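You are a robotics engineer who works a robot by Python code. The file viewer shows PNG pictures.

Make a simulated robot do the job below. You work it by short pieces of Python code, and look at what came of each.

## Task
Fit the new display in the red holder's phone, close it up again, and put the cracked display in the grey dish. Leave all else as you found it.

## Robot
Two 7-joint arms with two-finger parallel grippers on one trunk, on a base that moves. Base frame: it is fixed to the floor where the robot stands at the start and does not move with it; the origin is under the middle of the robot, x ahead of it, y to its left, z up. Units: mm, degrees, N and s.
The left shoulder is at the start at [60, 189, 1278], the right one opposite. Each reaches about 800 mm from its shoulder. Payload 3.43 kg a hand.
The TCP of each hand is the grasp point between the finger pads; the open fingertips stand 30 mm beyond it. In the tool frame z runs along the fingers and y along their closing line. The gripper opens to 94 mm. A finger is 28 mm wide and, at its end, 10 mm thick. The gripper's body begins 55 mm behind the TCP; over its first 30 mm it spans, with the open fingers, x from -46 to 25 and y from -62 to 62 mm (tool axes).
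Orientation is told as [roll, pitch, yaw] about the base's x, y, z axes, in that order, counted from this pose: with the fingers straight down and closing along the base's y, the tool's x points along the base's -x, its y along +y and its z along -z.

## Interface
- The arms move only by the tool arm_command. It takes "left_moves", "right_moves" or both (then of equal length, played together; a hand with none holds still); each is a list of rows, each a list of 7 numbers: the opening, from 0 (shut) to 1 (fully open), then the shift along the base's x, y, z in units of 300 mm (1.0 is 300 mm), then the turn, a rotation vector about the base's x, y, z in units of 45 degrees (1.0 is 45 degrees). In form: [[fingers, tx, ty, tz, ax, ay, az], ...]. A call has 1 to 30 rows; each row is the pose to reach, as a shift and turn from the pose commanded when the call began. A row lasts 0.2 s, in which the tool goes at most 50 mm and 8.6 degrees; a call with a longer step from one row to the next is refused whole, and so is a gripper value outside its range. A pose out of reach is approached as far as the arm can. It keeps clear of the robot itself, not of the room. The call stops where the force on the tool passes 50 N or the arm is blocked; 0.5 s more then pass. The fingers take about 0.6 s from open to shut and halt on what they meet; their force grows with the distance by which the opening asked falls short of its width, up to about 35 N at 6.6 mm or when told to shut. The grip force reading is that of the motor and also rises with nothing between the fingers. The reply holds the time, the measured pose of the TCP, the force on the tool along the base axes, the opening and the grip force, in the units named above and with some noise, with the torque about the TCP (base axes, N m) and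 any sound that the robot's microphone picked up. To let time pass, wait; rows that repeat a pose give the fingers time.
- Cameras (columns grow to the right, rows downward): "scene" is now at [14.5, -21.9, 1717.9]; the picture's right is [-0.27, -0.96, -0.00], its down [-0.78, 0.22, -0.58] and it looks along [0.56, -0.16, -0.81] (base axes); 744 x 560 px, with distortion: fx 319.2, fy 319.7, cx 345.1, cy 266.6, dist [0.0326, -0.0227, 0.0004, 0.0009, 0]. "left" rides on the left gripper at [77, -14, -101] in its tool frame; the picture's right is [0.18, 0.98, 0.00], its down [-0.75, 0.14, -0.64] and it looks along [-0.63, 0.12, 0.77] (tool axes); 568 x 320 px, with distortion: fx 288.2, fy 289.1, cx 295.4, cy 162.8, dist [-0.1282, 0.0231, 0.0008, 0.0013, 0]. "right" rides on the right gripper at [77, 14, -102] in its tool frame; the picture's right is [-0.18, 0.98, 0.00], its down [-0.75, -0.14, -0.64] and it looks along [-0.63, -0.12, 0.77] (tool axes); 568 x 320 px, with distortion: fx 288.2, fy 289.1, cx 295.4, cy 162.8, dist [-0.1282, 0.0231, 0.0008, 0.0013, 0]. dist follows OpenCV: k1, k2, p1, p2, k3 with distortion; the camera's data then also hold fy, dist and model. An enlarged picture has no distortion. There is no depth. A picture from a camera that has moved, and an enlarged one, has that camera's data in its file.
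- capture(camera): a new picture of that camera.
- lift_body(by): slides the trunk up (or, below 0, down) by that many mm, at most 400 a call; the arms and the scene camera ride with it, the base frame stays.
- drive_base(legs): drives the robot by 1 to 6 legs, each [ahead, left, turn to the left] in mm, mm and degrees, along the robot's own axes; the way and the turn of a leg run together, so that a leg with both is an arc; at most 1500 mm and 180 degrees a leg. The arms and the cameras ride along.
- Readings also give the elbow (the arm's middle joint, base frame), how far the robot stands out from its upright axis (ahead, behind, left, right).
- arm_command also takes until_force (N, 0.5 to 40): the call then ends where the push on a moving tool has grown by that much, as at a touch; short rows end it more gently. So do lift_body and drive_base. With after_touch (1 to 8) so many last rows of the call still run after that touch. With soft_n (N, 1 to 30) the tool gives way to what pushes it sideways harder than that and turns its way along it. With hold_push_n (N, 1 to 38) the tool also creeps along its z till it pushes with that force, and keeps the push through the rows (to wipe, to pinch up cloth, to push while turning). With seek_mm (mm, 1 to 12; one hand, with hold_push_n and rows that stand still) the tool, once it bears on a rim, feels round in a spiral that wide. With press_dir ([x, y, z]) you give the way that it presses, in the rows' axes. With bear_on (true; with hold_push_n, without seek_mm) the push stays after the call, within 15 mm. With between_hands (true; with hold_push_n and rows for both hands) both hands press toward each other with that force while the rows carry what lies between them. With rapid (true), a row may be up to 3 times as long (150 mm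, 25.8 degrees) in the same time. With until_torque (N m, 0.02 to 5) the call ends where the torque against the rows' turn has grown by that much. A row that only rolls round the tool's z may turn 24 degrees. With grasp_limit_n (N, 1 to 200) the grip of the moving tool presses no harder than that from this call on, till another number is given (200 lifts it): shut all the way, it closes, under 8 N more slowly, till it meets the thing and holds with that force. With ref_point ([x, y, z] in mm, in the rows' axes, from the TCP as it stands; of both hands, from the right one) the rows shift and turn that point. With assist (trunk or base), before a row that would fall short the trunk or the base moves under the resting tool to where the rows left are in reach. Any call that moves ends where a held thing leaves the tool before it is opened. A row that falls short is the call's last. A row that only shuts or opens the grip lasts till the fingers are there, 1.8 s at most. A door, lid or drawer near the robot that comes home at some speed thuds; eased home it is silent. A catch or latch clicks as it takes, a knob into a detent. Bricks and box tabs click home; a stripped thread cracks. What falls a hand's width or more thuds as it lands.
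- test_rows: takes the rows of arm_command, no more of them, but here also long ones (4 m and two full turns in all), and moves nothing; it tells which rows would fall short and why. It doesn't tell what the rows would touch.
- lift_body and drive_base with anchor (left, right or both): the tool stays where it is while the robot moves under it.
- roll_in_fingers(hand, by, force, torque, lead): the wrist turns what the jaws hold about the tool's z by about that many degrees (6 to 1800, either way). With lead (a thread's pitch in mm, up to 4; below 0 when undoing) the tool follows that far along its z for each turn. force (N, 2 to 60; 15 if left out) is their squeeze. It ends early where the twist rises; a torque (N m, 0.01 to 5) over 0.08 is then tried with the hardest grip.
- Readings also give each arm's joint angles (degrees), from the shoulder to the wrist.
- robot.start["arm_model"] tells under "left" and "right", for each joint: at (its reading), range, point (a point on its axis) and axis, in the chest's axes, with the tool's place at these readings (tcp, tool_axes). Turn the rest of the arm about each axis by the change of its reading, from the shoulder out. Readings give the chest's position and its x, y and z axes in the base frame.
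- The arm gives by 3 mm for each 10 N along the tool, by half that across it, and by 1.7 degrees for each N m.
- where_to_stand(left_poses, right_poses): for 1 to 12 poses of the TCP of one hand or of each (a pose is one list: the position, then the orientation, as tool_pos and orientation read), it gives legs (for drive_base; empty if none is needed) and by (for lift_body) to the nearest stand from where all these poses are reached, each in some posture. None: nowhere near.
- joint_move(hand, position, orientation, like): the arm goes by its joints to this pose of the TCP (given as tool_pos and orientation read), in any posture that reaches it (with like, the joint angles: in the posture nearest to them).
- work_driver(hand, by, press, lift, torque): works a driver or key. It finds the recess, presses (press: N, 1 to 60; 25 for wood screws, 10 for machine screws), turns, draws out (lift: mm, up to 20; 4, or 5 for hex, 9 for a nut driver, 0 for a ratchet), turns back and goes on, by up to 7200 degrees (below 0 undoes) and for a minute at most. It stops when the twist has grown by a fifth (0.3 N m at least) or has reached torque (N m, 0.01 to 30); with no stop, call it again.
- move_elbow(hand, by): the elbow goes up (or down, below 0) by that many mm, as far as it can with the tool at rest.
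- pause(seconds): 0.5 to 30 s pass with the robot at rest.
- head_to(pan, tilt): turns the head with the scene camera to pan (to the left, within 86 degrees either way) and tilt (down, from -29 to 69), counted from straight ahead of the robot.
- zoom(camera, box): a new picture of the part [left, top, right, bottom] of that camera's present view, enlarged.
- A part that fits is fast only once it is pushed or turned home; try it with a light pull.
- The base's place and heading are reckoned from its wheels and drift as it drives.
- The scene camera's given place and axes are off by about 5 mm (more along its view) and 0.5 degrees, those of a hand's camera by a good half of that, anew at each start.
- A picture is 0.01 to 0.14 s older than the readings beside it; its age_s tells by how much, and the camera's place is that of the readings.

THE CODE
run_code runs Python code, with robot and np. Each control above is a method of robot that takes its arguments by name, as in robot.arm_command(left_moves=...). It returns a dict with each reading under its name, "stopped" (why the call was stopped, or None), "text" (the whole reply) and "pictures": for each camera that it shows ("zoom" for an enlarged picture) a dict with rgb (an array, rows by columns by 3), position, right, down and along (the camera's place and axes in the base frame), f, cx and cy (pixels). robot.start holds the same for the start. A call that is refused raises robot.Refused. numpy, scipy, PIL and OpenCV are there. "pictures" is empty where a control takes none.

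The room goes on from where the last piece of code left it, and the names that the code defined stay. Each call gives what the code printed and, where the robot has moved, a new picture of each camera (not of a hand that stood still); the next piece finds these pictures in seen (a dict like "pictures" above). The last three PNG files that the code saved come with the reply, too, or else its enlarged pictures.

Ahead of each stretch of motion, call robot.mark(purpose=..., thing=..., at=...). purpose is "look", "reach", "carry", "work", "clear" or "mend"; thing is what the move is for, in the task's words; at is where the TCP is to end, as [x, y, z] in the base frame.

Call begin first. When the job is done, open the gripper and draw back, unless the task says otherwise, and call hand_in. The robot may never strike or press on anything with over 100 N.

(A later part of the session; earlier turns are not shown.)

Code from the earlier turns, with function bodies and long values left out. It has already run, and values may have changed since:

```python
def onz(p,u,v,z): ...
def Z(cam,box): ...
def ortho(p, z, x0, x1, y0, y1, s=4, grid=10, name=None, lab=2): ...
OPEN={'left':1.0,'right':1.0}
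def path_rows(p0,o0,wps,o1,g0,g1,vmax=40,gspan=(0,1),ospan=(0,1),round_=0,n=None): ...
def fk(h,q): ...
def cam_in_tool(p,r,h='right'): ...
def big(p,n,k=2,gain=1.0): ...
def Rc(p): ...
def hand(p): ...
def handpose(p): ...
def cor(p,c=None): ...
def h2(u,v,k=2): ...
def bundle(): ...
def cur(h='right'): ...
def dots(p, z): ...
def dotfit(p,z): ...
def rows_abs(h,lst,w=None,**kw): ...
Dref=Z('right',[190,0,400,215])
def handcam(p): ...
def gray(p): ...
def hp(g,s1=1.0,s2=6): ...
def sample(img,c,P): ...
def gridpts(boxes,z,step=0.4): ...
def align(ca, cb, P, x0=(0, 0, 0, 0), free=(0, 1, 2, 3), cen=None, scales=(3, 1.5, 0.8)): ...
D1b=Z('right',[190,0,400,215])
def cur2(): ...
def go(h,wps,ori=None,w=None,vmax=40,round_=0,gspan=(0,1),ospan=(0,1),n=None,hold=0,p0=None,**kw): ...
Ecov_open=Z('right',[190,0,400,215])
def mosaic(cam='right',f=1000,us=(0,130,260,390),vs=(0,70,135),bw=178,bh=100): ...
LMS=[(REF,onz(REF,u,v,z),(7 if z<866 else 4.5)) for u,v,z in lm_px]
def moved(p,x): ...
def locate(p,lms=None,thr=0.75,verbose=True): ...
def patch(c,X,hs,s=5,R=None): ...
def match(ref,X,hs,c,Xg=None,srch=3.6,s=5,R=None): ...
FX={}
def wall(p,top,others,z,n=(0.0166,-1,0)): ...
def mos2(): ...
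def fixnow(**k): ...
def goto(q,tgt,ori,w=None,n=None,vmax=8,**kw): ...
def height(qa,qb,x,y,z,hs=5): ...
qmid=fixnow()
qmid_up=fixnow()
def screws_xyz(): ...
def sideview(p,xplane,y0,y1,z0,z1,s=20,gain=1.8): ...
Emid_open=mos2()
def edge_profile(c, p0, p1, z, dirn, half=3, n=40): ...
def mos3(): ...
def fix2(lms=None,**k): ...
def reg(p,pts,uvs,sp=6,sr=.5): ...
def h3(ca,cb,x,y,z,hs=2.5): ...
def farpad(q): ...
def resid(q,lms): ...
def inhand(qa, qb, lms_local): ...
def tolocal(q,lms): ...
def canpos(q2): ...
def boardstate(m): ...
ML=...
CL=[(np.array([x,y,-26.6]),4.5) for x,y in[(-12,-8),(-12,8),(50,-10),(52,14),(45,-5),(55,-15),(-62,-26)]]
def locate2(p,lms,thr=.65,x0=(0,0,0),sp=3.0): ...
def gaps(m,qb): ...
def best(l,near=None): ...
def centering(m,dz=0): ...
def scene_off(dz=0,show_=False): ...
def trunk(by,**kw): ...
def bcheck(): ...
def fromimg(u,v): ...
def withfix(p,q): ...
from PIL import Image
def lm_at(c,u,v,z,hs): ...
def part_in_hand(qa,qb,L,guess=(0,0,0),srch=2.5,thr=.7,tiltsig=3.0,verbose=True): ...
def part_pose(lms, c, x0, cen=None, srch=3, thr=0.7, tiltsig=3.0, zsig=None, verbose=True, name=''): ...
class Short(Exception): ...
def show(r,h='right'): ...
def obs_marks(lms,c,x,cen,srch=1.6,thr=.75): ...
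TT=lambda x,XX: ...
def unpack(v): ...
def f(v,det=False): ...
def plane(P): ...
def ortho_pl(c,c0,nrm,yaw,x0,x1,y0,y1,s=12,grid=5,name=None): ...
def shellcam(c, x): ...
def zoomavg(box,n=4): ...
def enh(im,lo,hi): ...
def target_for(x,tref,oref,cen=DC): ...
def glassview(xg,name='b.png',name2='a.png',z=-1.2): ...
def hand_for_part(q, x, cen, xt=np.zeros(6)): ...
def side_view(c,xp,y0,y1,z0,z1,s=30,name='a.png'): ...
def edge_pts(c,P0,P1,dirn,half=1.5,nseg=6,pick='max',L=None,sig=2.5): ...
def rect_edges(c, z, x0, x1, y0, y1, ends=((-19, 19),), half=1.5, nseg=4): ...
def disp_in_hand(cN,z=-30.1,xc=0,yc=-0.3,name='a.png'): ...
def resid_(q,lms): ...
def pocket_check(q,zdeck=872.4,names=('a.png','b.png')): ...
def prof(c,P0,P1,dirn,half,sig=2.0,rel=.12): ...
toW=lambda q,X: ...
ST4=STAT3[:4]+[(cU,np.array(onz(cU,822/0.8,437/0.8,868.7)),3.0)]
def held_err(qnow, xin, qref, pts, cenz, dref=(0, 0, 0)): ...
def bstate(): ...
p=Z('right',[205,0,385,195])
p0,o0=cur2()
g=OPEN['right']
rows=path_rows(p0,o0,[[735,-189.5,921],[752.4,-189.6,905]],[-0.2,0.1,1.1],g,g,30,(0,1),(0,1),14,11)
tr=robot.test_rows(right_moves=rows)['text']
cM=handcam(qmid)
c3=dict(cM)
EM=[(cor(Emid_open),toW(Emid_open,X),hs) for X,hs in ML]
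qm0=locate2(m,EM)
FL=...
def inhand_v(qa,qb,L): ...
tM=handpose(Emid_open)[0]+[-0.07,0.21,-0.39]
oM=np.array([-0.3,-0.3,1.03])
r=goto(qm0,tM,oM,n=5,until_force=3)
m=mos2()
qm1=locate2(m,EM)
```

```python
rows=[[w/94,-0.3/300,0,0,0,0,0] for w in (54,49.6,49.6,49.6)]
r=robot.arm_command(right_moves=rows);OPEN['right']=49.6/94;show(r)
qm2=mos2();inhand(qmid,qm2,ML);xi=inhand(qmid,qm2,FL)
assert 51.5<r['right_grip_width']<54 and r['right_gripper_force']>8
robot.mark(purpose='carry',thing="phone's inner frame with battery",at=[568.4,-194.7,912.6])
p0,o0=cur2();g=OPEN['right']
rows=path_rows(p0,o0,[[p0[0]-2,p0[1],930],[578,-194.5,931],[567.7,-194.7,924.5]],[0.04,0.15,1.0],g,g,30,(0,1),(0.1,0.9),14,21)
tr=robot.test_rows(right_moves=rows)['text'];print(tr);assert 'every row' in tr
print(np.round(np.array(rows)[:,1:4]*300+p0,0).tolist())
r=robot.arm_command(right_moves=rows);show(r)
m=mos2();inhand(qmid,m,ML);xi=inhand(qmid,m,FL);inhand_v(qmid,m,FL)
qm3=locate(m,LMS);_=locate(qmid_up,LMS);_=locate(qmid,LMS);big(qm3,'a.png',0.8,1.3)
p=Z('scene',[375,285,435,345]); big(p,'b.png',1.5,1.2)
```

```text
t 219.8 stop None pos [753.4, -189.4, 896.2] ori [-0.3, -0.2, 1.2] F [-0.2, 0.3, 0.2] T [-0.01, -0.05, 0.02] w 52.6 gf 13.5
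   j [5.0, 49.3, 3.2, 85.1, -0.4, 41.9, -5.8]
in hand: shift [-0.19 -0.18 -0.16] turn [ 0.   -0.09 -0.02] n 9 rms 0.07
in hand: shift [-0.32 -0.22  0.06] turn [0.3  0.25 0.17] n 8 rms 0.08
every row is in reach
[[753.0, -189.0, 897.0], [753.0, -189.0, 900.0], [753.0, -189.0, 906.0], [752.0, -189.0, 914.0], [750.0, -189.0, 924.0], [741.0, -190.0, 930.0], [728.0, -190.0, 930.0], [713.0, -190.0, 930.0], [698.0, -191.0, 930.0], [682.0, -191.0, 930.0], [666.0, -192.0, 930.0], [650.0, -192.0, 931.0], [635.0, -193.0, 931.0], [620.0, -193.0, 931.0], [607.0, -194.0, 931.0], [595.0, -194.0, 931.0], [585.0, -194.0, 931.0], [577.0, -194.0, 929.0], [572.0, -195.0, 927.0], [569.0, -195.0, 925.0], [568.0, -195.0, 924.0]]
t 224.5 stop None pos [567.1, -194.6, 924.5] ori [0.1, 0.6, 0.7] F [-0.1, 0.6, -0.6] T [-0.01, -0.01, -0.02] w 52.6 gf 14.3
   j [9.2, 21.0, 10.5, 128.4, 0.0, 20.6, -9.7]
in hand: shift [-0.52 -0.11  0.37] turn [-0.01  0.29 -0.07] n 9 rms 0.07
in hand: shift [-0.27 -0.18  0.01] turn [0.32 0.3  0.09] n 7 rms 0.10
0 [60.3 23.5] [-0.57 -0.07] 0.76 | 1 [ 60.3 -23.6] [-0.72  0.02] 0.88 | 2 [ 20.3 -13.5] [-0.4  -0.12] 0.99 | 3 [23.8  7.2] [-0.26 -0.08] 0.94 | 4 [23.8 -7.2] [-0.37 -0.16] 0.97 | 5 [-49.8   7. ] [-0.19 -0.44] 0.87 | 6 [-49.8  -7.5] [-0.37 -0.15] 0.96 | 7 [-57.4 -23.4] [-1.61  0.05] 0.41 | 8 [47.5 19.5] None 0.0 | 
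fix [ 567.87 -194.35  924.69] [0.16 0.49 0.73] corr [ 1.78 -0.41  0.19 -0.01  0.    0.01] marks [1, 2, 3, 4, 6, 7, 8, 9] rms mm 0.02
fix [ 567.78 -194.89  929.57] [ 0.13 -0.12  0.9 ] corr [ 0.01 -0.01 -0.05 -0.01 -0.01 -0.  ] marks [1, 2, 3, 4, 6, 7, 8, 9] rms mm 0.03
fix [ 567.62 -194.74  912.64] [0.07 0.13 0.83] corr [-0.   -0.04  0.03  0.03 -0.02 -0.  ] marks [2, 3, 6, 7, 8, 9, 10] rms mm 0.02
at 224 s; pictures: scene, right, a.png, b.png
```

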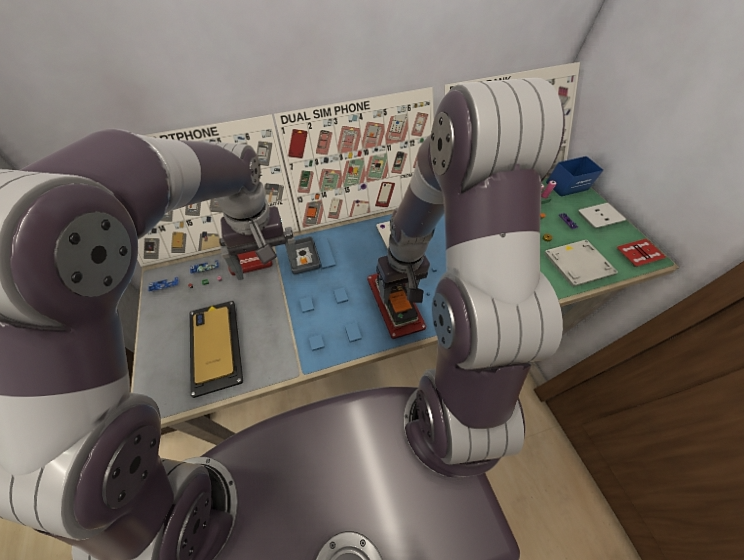

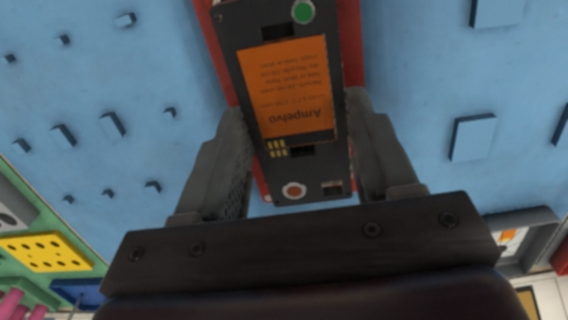

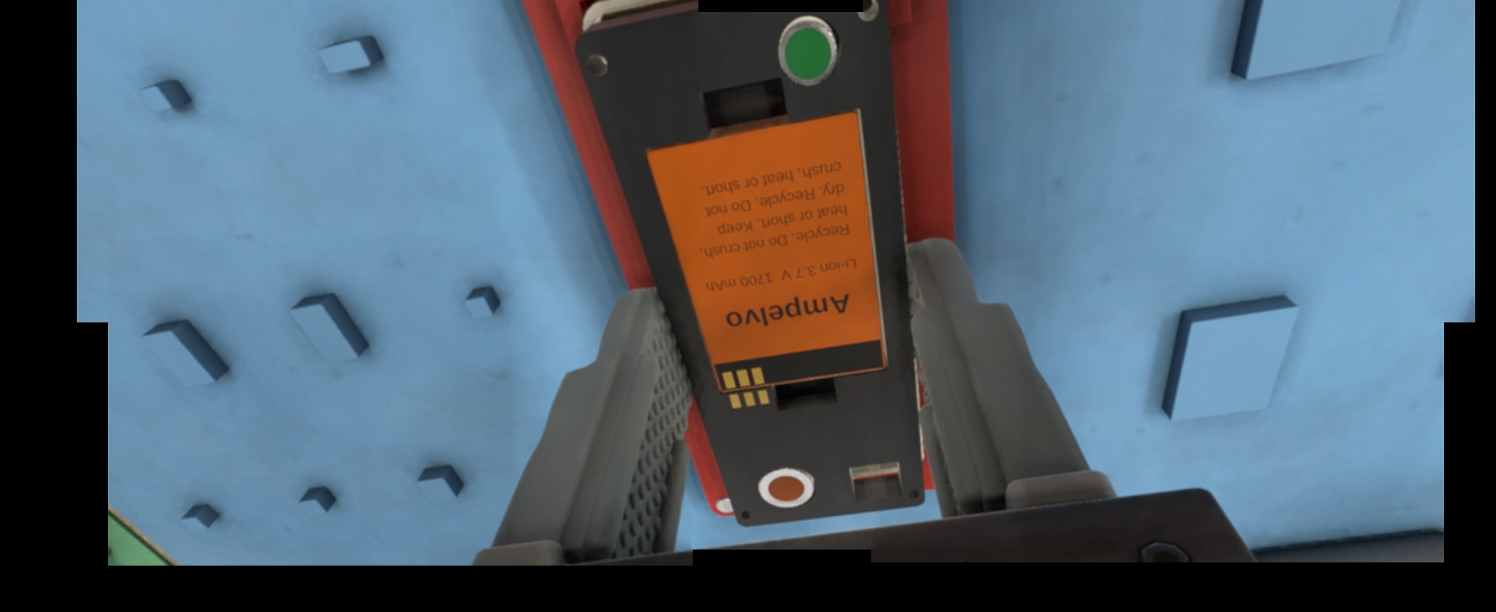

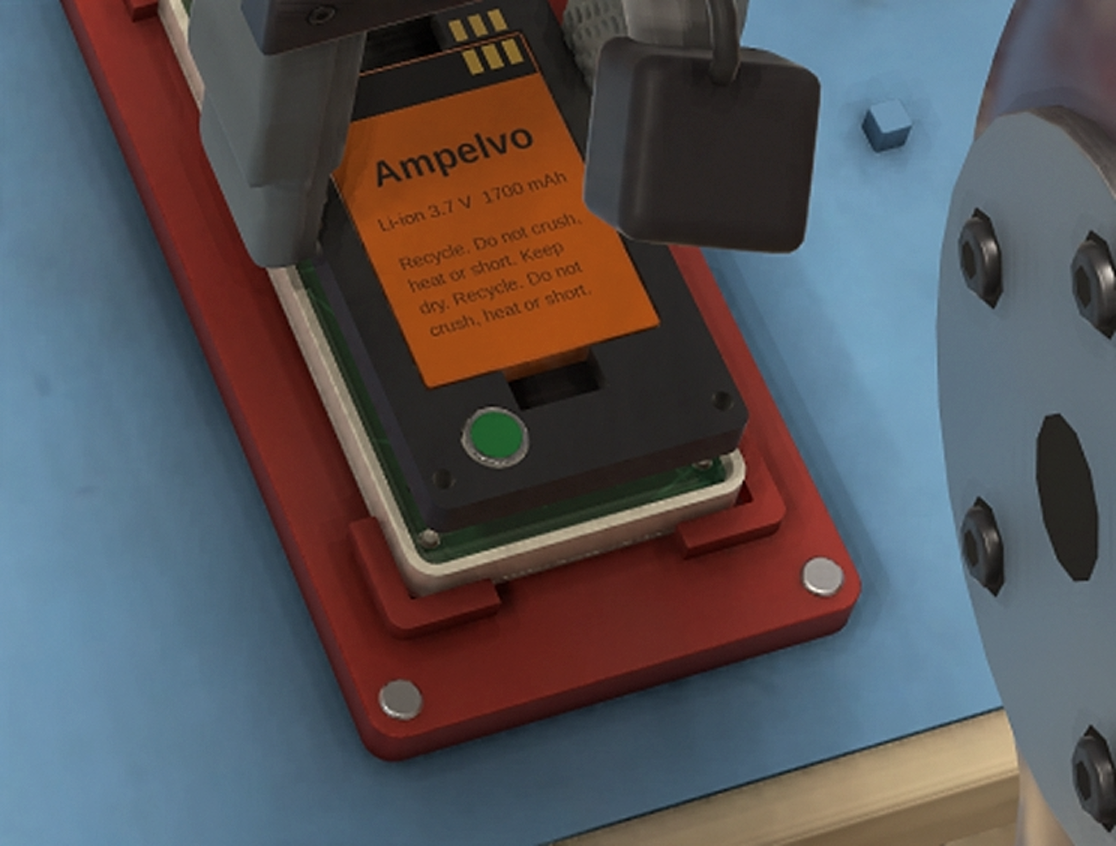

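```python
FP=np.array([[57.5,23.3,-36.5],[57.5,-23.7,-36.5],[-57.5,23.3,-36.5],[-57.5,-23.7,-36.5]],float)
def mstate(m=None):
    m=mos2() if m is None else m
    a=inhand(qmid,m,ML);b=inhand(qmid,m,FL);xi=(a+b)/2;xi[3]=0;q=locate(m,LMS)
    e,tt,oo=held_err(q,xi,qmid,FP,-28.4,(0.3,0,0));print('corners FL FR NL NR off:',e.round(2).tolist(),'\n hand to',tt,oo);return q,tt,oo,e
q_,tt,oo,e=mstate(m)
r=goto(q_,tt+[0,0,6.5],oo,n=4)
qm4,tt,oo,e=mstate()
```

```text
in hand: shift [-0.52 -0.11  0.37] turn [-0.01  0.29 -0.07] n 9 rms 0.07
in hand: shift [-0.27 -0.18  0.01] turn [0.32 0.3  0.09] n 7 rms 0.10
fix [ 567.87 -194.35  924.69] [0.16 0.49 0.73] corr [ 1.78 -0.41  0.19 -0.01  0.    0.01] marks [1, 2, 3, 4, 6, 7, 8, 9] rms mm 0.02
corners FL FR NL NR off: [[-0.67, 0.19, 11.69], [-0.74, 0.19, 11.58], [-0.66, 0.35, 12.96], [-0.74, 0.35, 12.86]] 
 hand to [ 568.17 -194.55  912.42] [ 0.04 -0.14  0.82]
t 225.5 stop None pos [567.1, -194.6, 919.7] ori [-0.2, -0.3, 0.7] F [0.2, 0.0, -1.3] T [0.02, 0.0, -0.02] w 52.6 gf 14.4
   j [9.1, 21.3, 11.3, 128.8, -0.2, 18.2, -9.5]
  cam-pose [ 567.05 -193.62  919.06] [-0.11 -0.32  0.78]
in hand: shift [-0.5  -0.11  0.34] turn [-0.02  0.27 -0.07] n 9 rms 0.07
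in hand: shift [-0.16 -0.22 -0.24] turn [0.25 0.14 0.13] n 8 rms 0.09
fix [ 567.71 -194.52  918.93] [-0.06 -0.34  0.68] corr [ 0.66 -0.89 -0.12  0.05 -0.02 -0.1 ] marks [2, 3, 4, 6, 7, 8, 9, 10] rms mm 0.04
corners FL FR NL NR off: [[-0.21, -0.16, 6.61], [-0.3, -0.16, 6.69], [-0.21, 0.07, 6.05], [-0.3, 0.07, 6.12]] 
 hand to [ 568.14 -194.53  912.57] [ 0.04 -0.06  0.8 ]
at 226 s; pictures: scene, right, 1379_zoom.png, 1380_zoom.png, 1381_zoom.png
```

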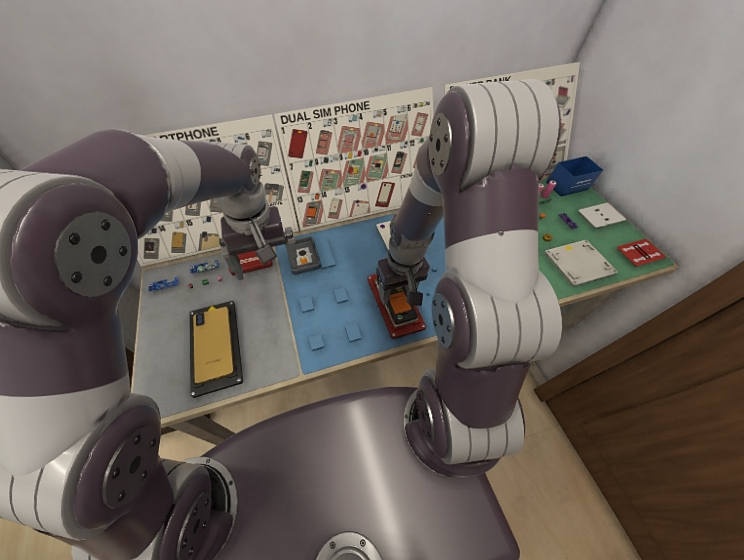

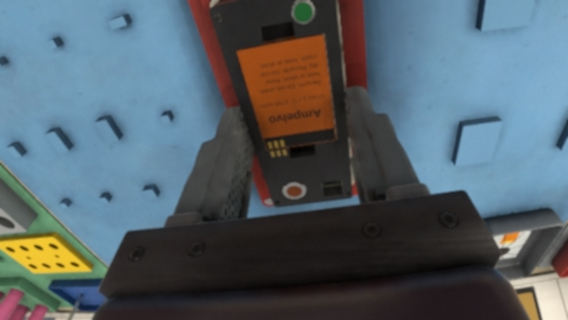

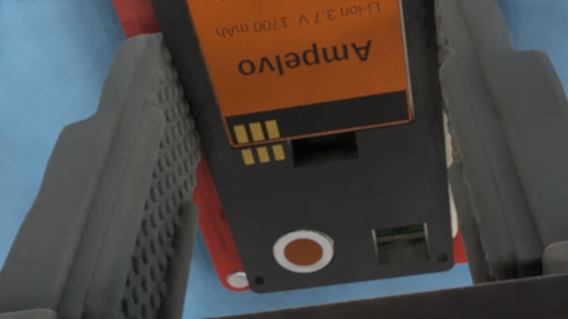

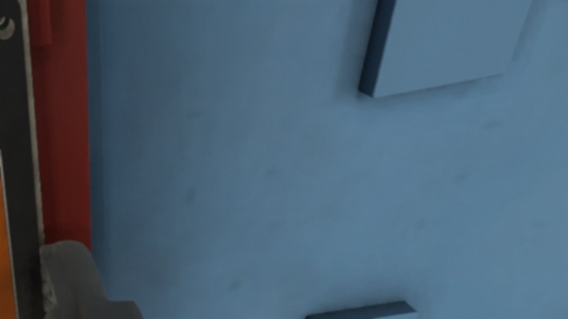

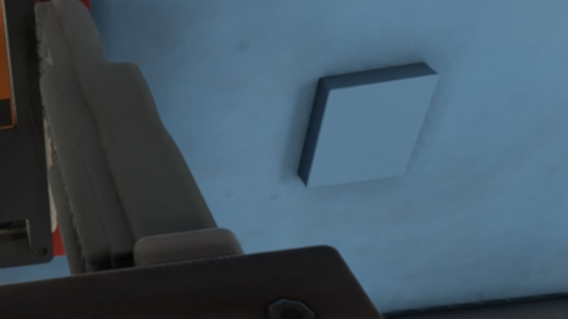

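```python
r=rows_abs('right',[[0.25*u,0.02*u,-3.2*u,0,0.1*u,0.05*u] for u in (0.2,0.5,0.8,1)],until_force=3)
qm5,tt,oo,e=mstate()
p=Z('scene',[385,305,425,345]); big(p,'b.png',1.5,1.3)
```

```text
t 226.5 stop None pos [567.0, -195.1, 915.8] ori [-0.2, -0.3, 0.7] F [0.2, 0.6, -0.6] T [-0.01, -0.02, -0.04] w 52.6 gf 14.0
   j [9.2, 21.8, 11.5, 128.6, -0.2, 17.7, -9.6]
  cam-pose [ 568.09 -194.11  916.61] [-0.04 -0.29  0.71]
in hand: shift [-0.5  -0.11  0.34] turn [-0.01  0.28 -0.07] n 9 rms 0.07
in hand: shift [-0.39 -0.14  0.01] turn [0.17 0.2  0.03] n 9 rms 0.12
fix [ 568.2  -194.6   916.07] [-0.02 -0.32  0.71] corr [ 0.11 -0.49 -0.54  0.02 -0.02  0.01] marks [2, 3, 6, 7, 8, 9, 10] rms mm 0.02
corners FL FR NL NR off: [[0.16, -0.19, 3.83], [0.05, -0.2, 3.88], [0.15, 0.07, 3.37], [0.05, 0.07, 3.42]] 
 hand to [ 568.24 -194.57  912.44] [ 0.04 -0.09  0.85]
at 227 s; pictures: scene, right, b.png
```

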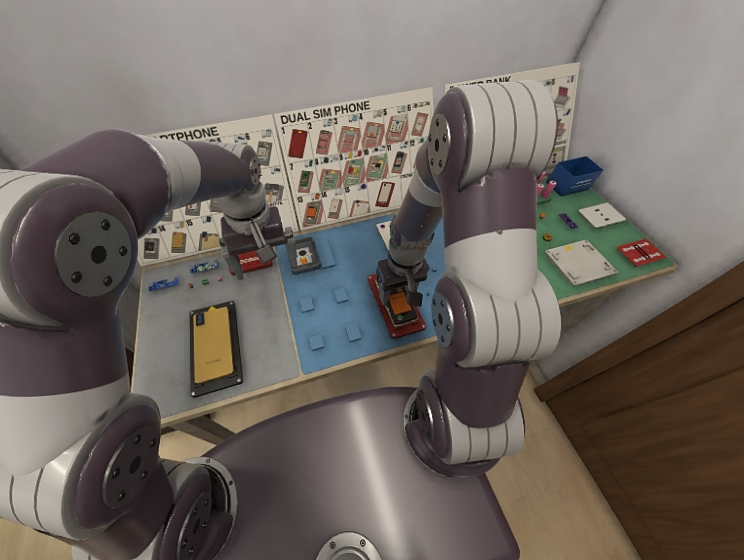

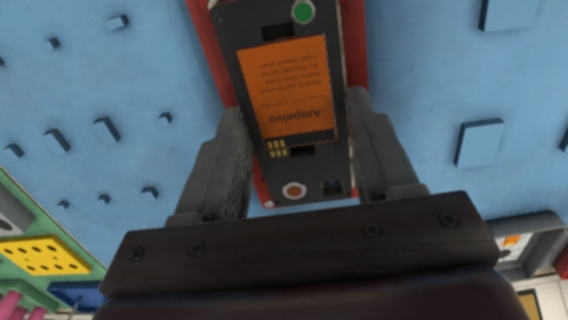

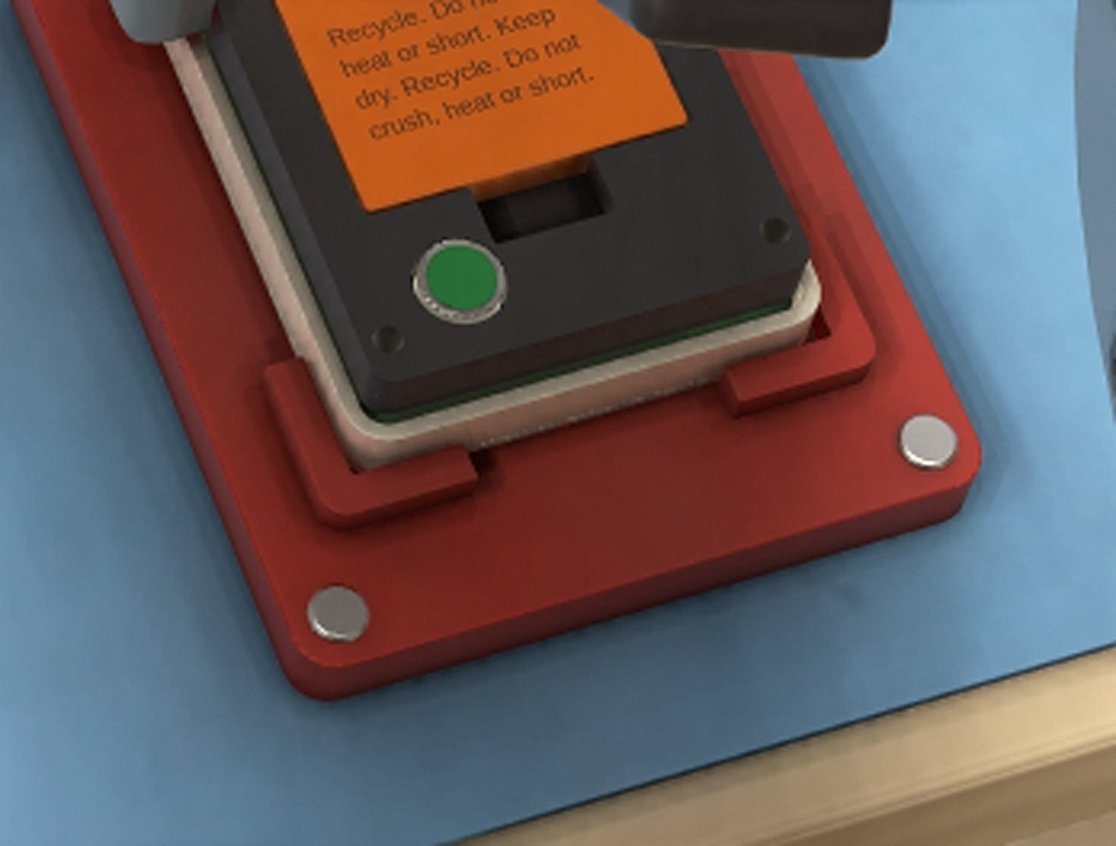

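```python
robot.mark(purpose='work',thing="phone's inner frame (press home)",at=[568.2,-194.6,912.4])
zs_=[-0.6,-1.3,-2.0,-2.7,-3.4,-4.1,-4.8,-5.5,-6.2,-6.9,-7.6,-8.2]
r=rows_abs('right',[[-0.05,0.05,z,0,0.08,0.06] for z in zs_],until_force=11)
qm6,tt,oo,e=mstate()
p=Z('scene',[385,305,425,345]); big(p,'b.png',1.5,1.3);big(qm6,'a.png',0.8,1.3)
```

```text
t 229.3 stop stopped in row 12 (right hand): the force on the tool changed by as much as was asked; the commanded pose now lies on the row's line, as far along as the tool got pos [567.2, -196.2, 912.8] ori [-0.3, -0.2, 1.2] F [-0.4, -1.3, -0.2] T [-0.12, 0.0, -0.02] w 52.6 gf 14.1
   > heard: snap
   > stopped in row 12 (right hand): the force on the tool changed by as much as was asked; the commanded pose now lies on the row's line, as far along as the tool got
   j [9.0, 22.2, 12.0, 128.4, -0.7, 17.0, -9.3]
  cam-pose [ 567.27 -194.33  912.6 ] [-0.23 -0.33  1.23]
in hand: shift [-0.49 -0.13  0.32] turn [-0.02  0.21 -0.08] n 9 rms 0.07
in hand: shift [-0.39 -0.15  0.01] turn [0.09 0.16 0.02] n 9 rms 0.13
fix [ 567.87 -194.47  912.33] [-0.16 -0.31  1.17] corr [ 0.6  -0.15 -0.27  0.07  0.02 -0.06] marks [2, 3, 6, 7, 8, 9, 10] rms mm 0.03
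corners FL FR NL NR off: [[-0.35, 0.27, 0.08], [-0.09, 0.27, 0.24], [-0.34, -0.36, -0.48], [-0.08, -0.36, -0.32]] 
 hand to [ 568.27 -194.55  912.45] [ 0.04 -0.04  0.85]
at 229 s; pictures: scene, right, b.png, a.png
```

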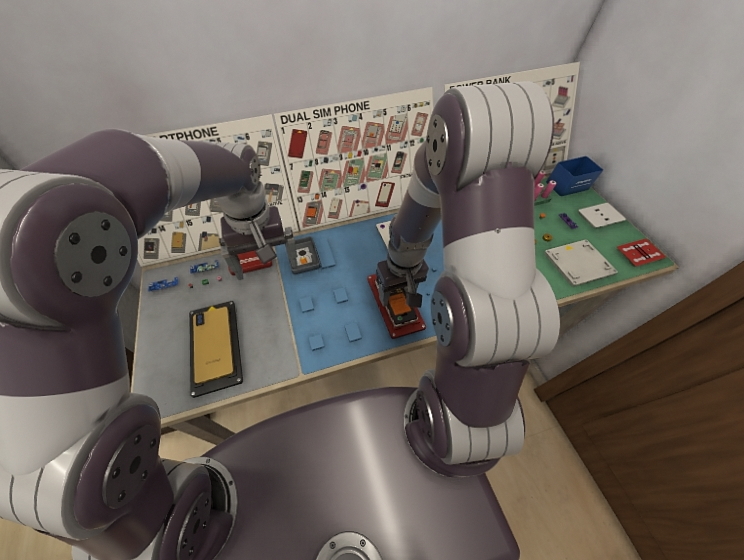

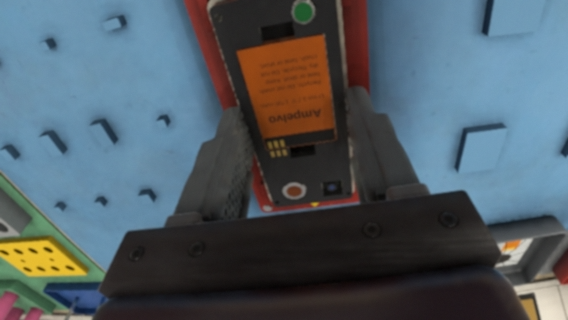

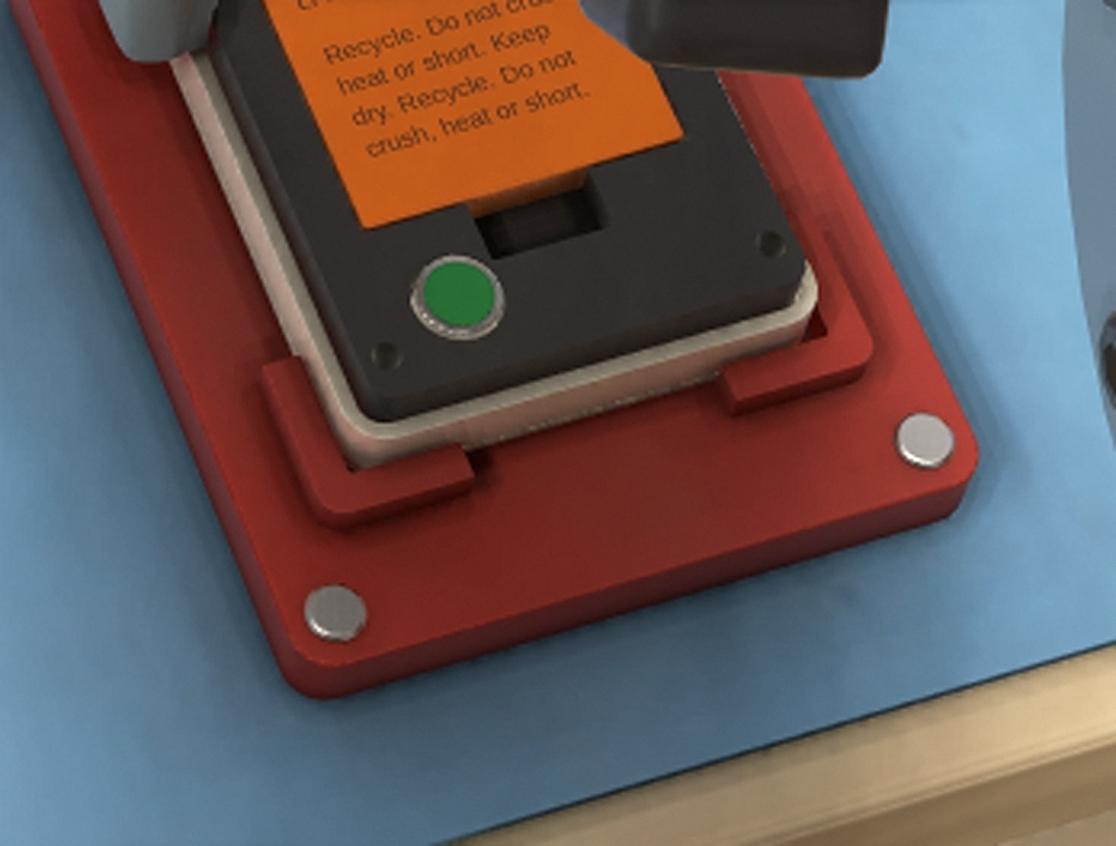

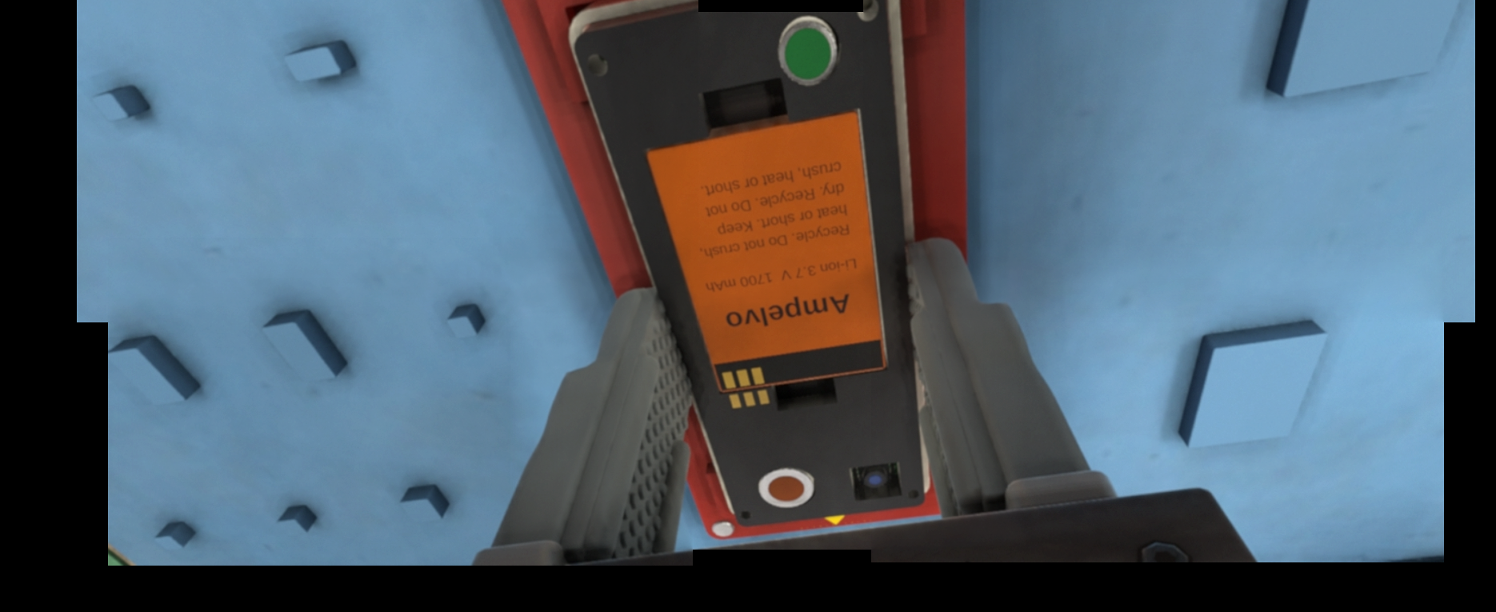

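```python
r=rows_abs('right',[[0,0,0.25*(i+1)] for i in range(7)],until_force=2)
qm7,tt,oo,e=mstate()
```

```text
t 230.3 stop stopped in row 2 (right hand): the force on the tool changed by as much as was asked; the commanded pose now lies on the row's line, as far along as the tool got pos [567.2, -196.2, 912.8] ori [-0.3, -0.2, 1.2] F [-0.7, -1.6, -1.1] T [-0.14, -0.02, 0.02] w 52.6 gf 13.7
   > stopped in row 2 (right hand): the force on the tool changed by as much as was asked; the commanded pose now lies on the row's line, as far along as the tool got
   j [9.0, 22.2, 12.0, 128.4, -0.7, 17.0, -9.3]
  cam-pose [ 567.35 -194.33  912.58] [-0.23 -0.32  1.23]
in hand: shift [-0.5  -0.12  0.32] turn [-0.02  0.23 -0.07] n 9 rms 0.07
in hand: shift [-0.44 -0.13  0.15] turn [ 0.1   0.26 -0.01] n 9 rms 0.14
fix [ 567.88 -194.5   912.34] [-0.14 -0.3   1.17] corr [ 0.53 -0.16 -0.25  0.09  0.02 -0.05] marks [2, 3, 6, 7, 8, 9, 10] rms mm 0.03
corners FL FR NL NR off: [[-0.38, 0.26, 0.09], [-0.13, 0.27, 0.23], [-0.37, -0.35, -0.31], [-0.12, -0.34, -0.17]] 
 hand to [ 568.26 -194.56  912.38] [ 0.04 -0.1   0.87]
at 230 s; pictures: scene, 1408_zoom.png, 1409_zoom.png, 1410_zoom.png
```

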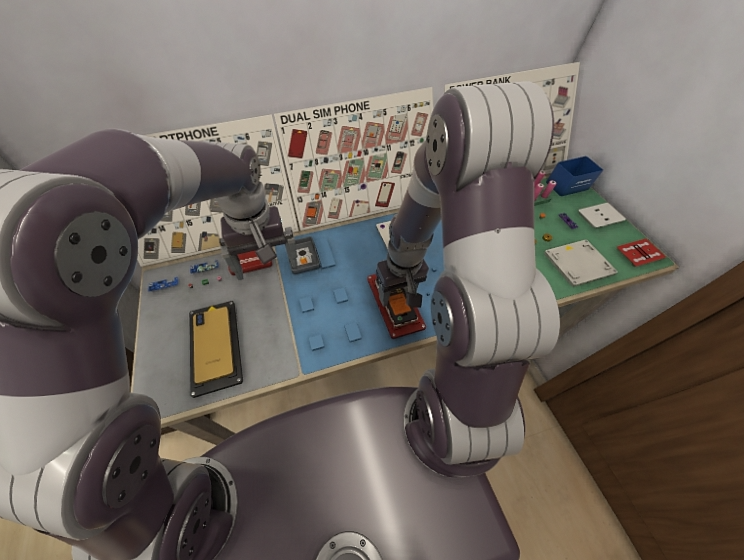

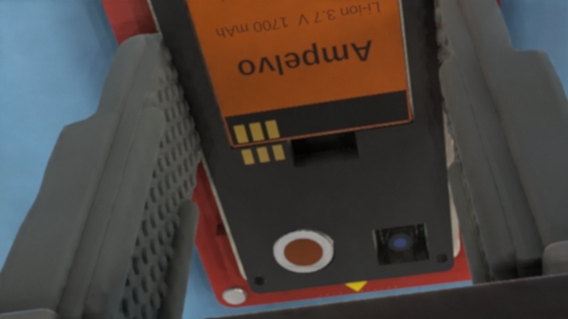

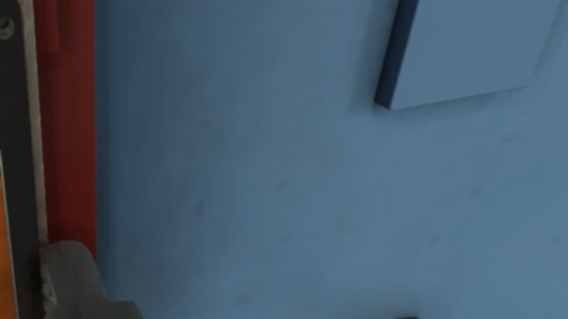

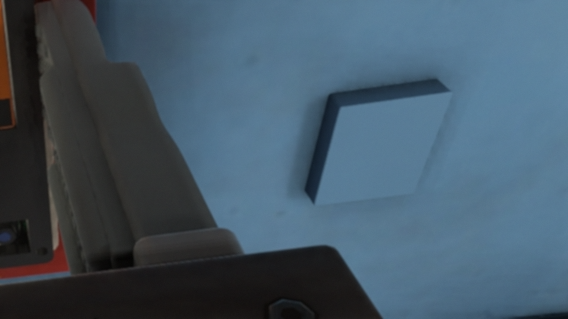

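```python
robot.mark(purpose='clear',thing="phone's inner frame",at=[567.5,-195,926])
rows=[[w/94,0,0,z/300,0,0,0] for w,z in ((55,-0.2),(58.5,-0.2),(61.5,2),(61.5,7),(61.5,12))]
tr=robot.test_rows(right_moves=rows)['text'];assert 'every row' in tr
r=robot.arm_command(right_moves=rows);OPEN['right']=61.5/94;show(r)
qm8=locate(mos2(),LMS);assert handpose(qm8)[0][2]>921
robot.mark(purpose='reach',thing="phone's back cover",at=[754.4,-262.2,891.4])
p0,o0=cur2();g=OPEN['right']
rows=path_rows(p0,o0,[[650,-225,926],[738,-257,921],[754.4,-262.2,903]],[0.05,0.05,0.75],g,g,30,(0,1),(0,1),14,13)
tr=robot.test_rows(right_moves=rows)['text'];print(tr);assert 'every row' in tr
r=robot.arm_command(right_moves=rows);show(r)
EC=[(cor(Ecov_open),toW(Ecov_open,X),hs) for X,hs in CL]
m=mos2();qc_0=locate2(m,EC);print('err',handpose(qc_0)[0]-handpose(Ecov_open)[0],handpose(qc_0)[1]-handpose(Ecov_open)[1])
inhand(Dref,Ecov_open,CL);inhand(Dref,D1b,CL);print(FX['Dref'] if not isinstance(FX['Dref'],dict) else handpose(FX['Dref']))
big(qc_0,'a.png',0.8,1.0);big(qm8,'b.png',0.8,1.3);big(Dref,'c.png',0.8,1.0)
```

```text
t 231.7 stop None pos [567.3, -194.0, 924.5] ori [-0.4, -0.1, 1.1] F [-0.1, 0.5, 0.0] T [-0.01, -0.01, -0.02] w 61.5 gf 0.1
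   j [9.0, 20.5, 11.0, 128.7, -0.9, 19.4, -9.1]
fix [ 567.92 -194.43  924.25] [-0.24 -0.25  1.09] corr [-0.15  0.31 -0.23  0.06 -0.02 -0.  ] marks [1, 2, 3, 4, 6, 7, 8, 9, 10, 11, 12, 13] rms mm 0.03
every row is in reach
t 235.1 stop None pos [753.8, -263.5, 902.6] ori [0.1, -0.2, 0.8] F [0.1, -0.3, -0.6] T [0.0, 0.01, 0.0] w 61.5 gf 0.1
   j [13.6, 52.1, 0.3, 82.3, 0.2, 45.1, -14.4]
fix [ 754.02 -262.8   901.88] [ 0.18 -0.24  0.77] corr [ 0.51 -1.41 -1.1   0.01  0.   -0.05] marks [0, 1, 2, 3, 4, 5] rms mm 0.02
err [-0.37 -0.64 10.44] [ 0.1  -0.34  0.04]
in hand: shift [-0.28 -0.36  0.18] turn [ 0.08 -0.12  0.04] n 6 rms 0.01
in hand: shift [-0.02  0.    0.03] turn [0.02 0.02 0.01] n 6 rms 0.00
(array([ 571.28, -194.97,  912.11]), array([0.17, 0.11, 0.74]))
at 235 s; pictures: scene, right, a.png, b.png, c.png
```

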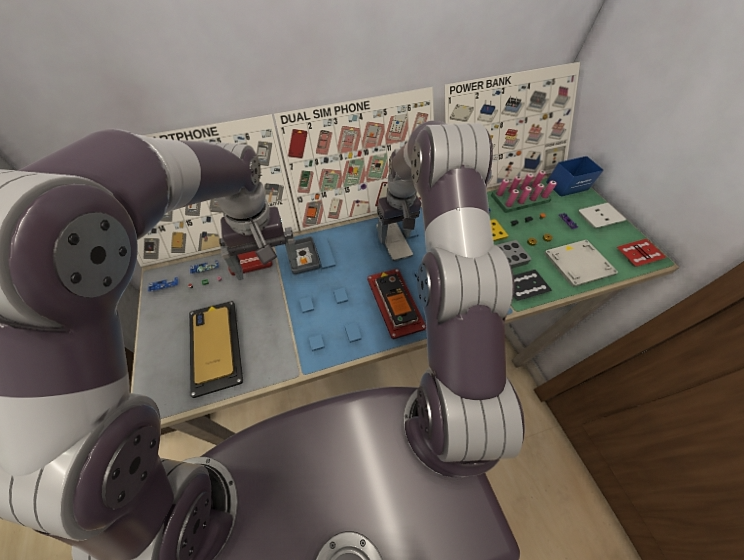

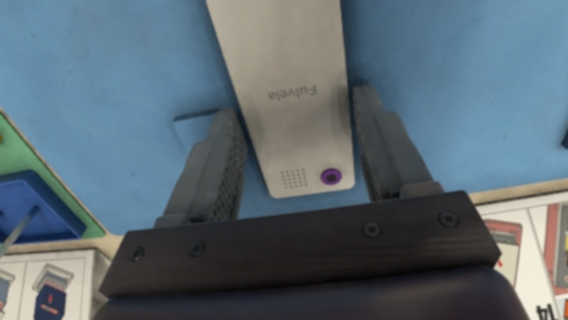

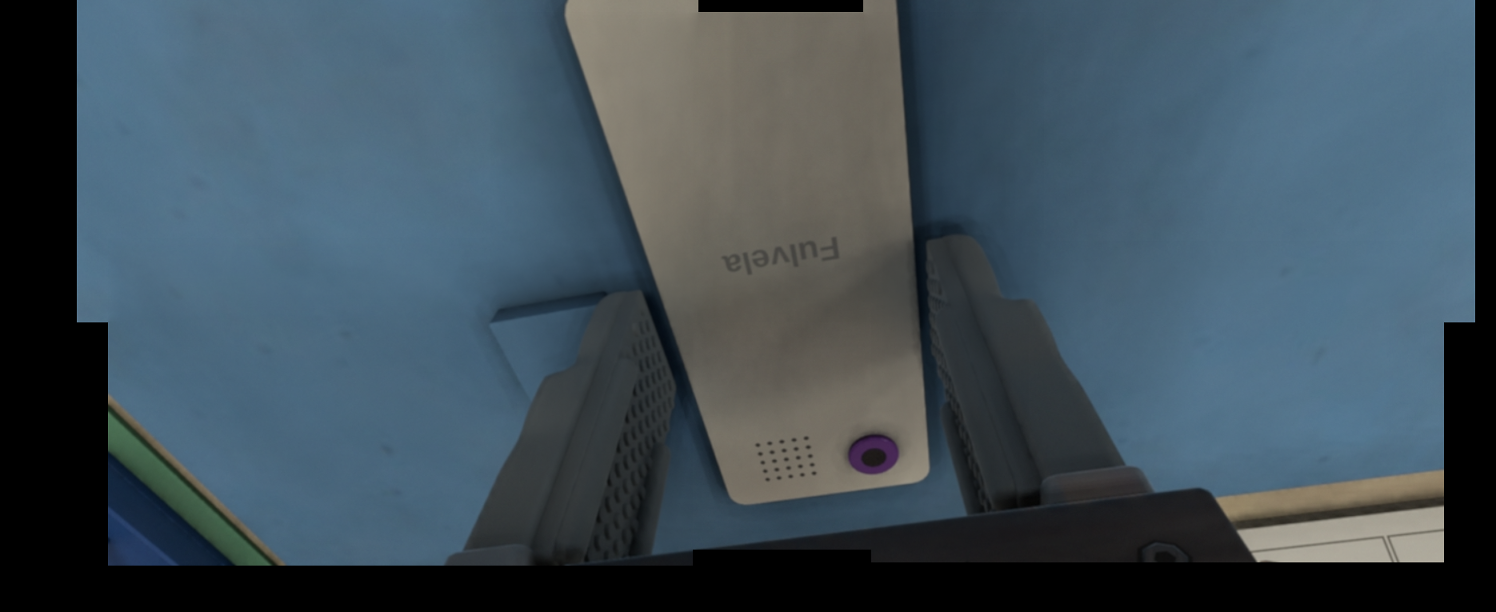

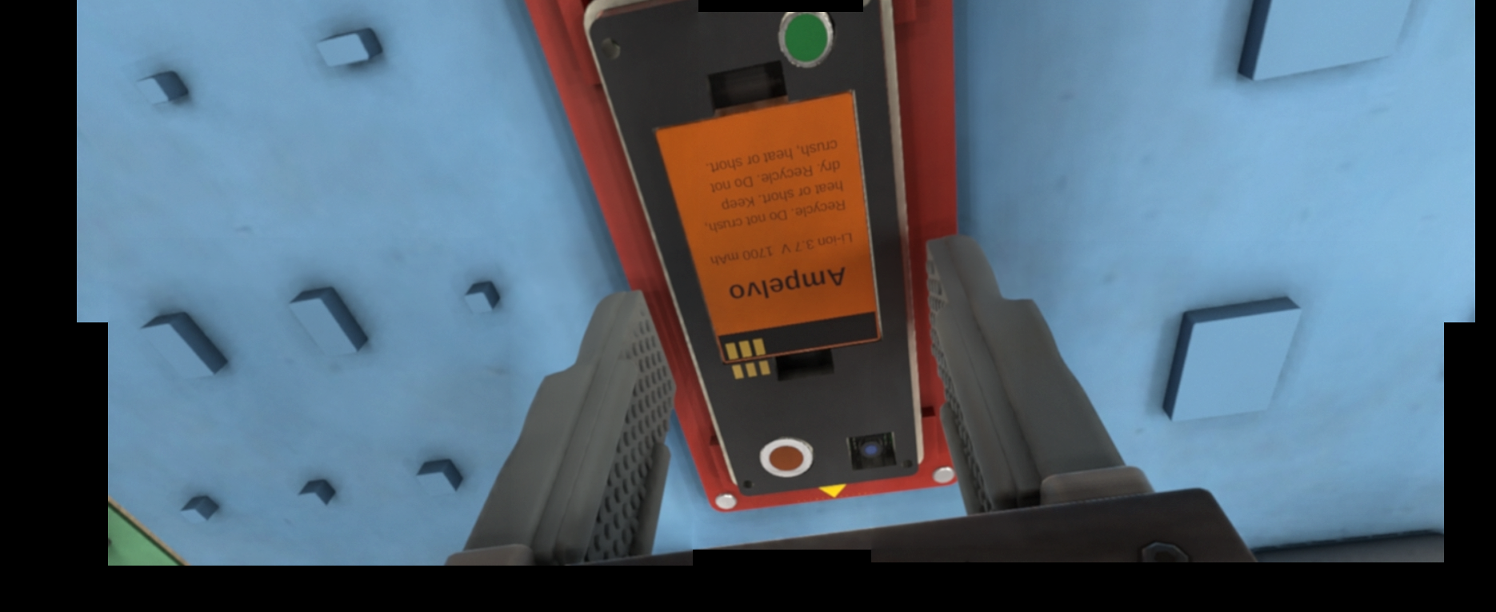

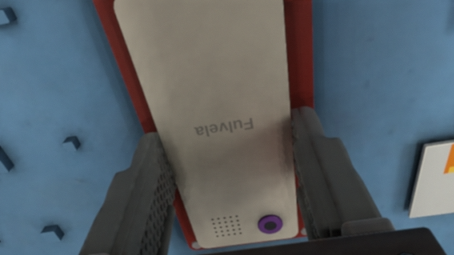

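```python
CHK=[(np.array(X+[-28.4]),hs) for X,hs in (([20.3,-13.5],2.6),([11.5,-13.5],2.6),([-3,0],4),([-30,0],4),([-53,12.5],4),([51,-10],6),([23.8,7.2],3),([-49.8,-7.5],3))]
for nm in('qmid_up','Emid_open','qm2','qm7'):
    print(nm);inhand_v(qmid,globals()[nm],CHK)
ia=ortho(handcam(qmid),-28.4,-66,68,-30,30,s=8,grid=0);ib=ortho(handcam(qm7),-28.4,-66.4,67.6,-30.13,29.87,s=8,grid=0)
h=min(ia.shape[0],ib.shape[0]);w=min(ia.shape[1],ib.shape[1]);ia,ib=ia[:h,:w],ib[:h,:w]
mix=np.dstack([ia.mean(2),ib.mean(2),ib.mean(2)]).astype(np.uint8)
Image.fromarray(np.clip(np.hstack([ia,ib,mix])*1.6,0,255).astype(np.uint8)).save('a.png')
p=Z('scene',[362,262,432,342]); big(p,'b.png',1.5,1.3)
```

```text
qmid_up
0 [ 20.3 -13.5] [-0.02 -0.01] 1.0 | 1 [ 11.5 -13.5] [ 0.01 -0.01] 1.0 | 2 [-3.  0.] [ 0.   -0.02] 1.0 | 3 [-30.   0.] [-0.   -0.02] 0.98 | 4 [-53.   12.5] None 0.0 | 5 [ 51. -10.] [ 0.   -0.01] 1.0 | 6 [23.8  7.2] [-0.16 -0.02] 0.97 | 7 [-49.8  -7.5] [-0.01 -0.05] 0.98 | 
Emid_open
0 [ 20.3 -13.5] [0.01 0.24] 1.0 | 1 [ 11.5 -13.5] [0.   0.24] 1.0 | 2 [-3.  0.] [-0.02  0.25] 0.99 | 3 [-30.   0.] [-0.06  0.25] 0.95 | 4 [-53.   12.5] None 0.0 | 5 [ 51. -10.] [0.5  0.04] 0.99 | 6 [23.8  7.2] [0.05 0.23] 0.87 | 7 [-49.8  -7.5] [-0.13 -0.04] 0.9 | 
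qm2
0 [ 20.3 -13.5] [-0.42 -0.12] 0.98 | 1 [ 11.5 -13.5] [-0.33 -0.13] 0.98 | 2 [-3.  0.] [-0.29 -0.12] 0.96 | 3 [-30.   0.] [-0.29 -0.14] 0.95 | 4 [-53.   12.5] None 0.0 | 5 [ 51. -10.] [-0.2  -0.49] 0.99 | 6 [23.8  7.2] [-0.32 -0.13] 0.88 | 7 [-49.8  -7.5] [-0.36 -0.36] 0.93 | 
qm7
0 [ 20.3 -13.5] [-0.42 -0.14] 0.99 | 1 [ 11.5 -13.5] [-0.37 -0.14] 0.99 | 2 [-3.  0.] [-0.31 -0.14] 0.97 | 3 [-30.   0.] [-0.31 -0.16] 0.96 | 4 [-53.   12.5] None 0.0 | 5 [ 51. -10.] [-0.2  -0.51] 0.98 | 6 [23.8  7.2] [-0.32 -0.09] 0.94 | 7 [-49.8  -7.5] [-0.36 -0.14] 0.97 |
at 235 s; pictures: a.png, b.png
```

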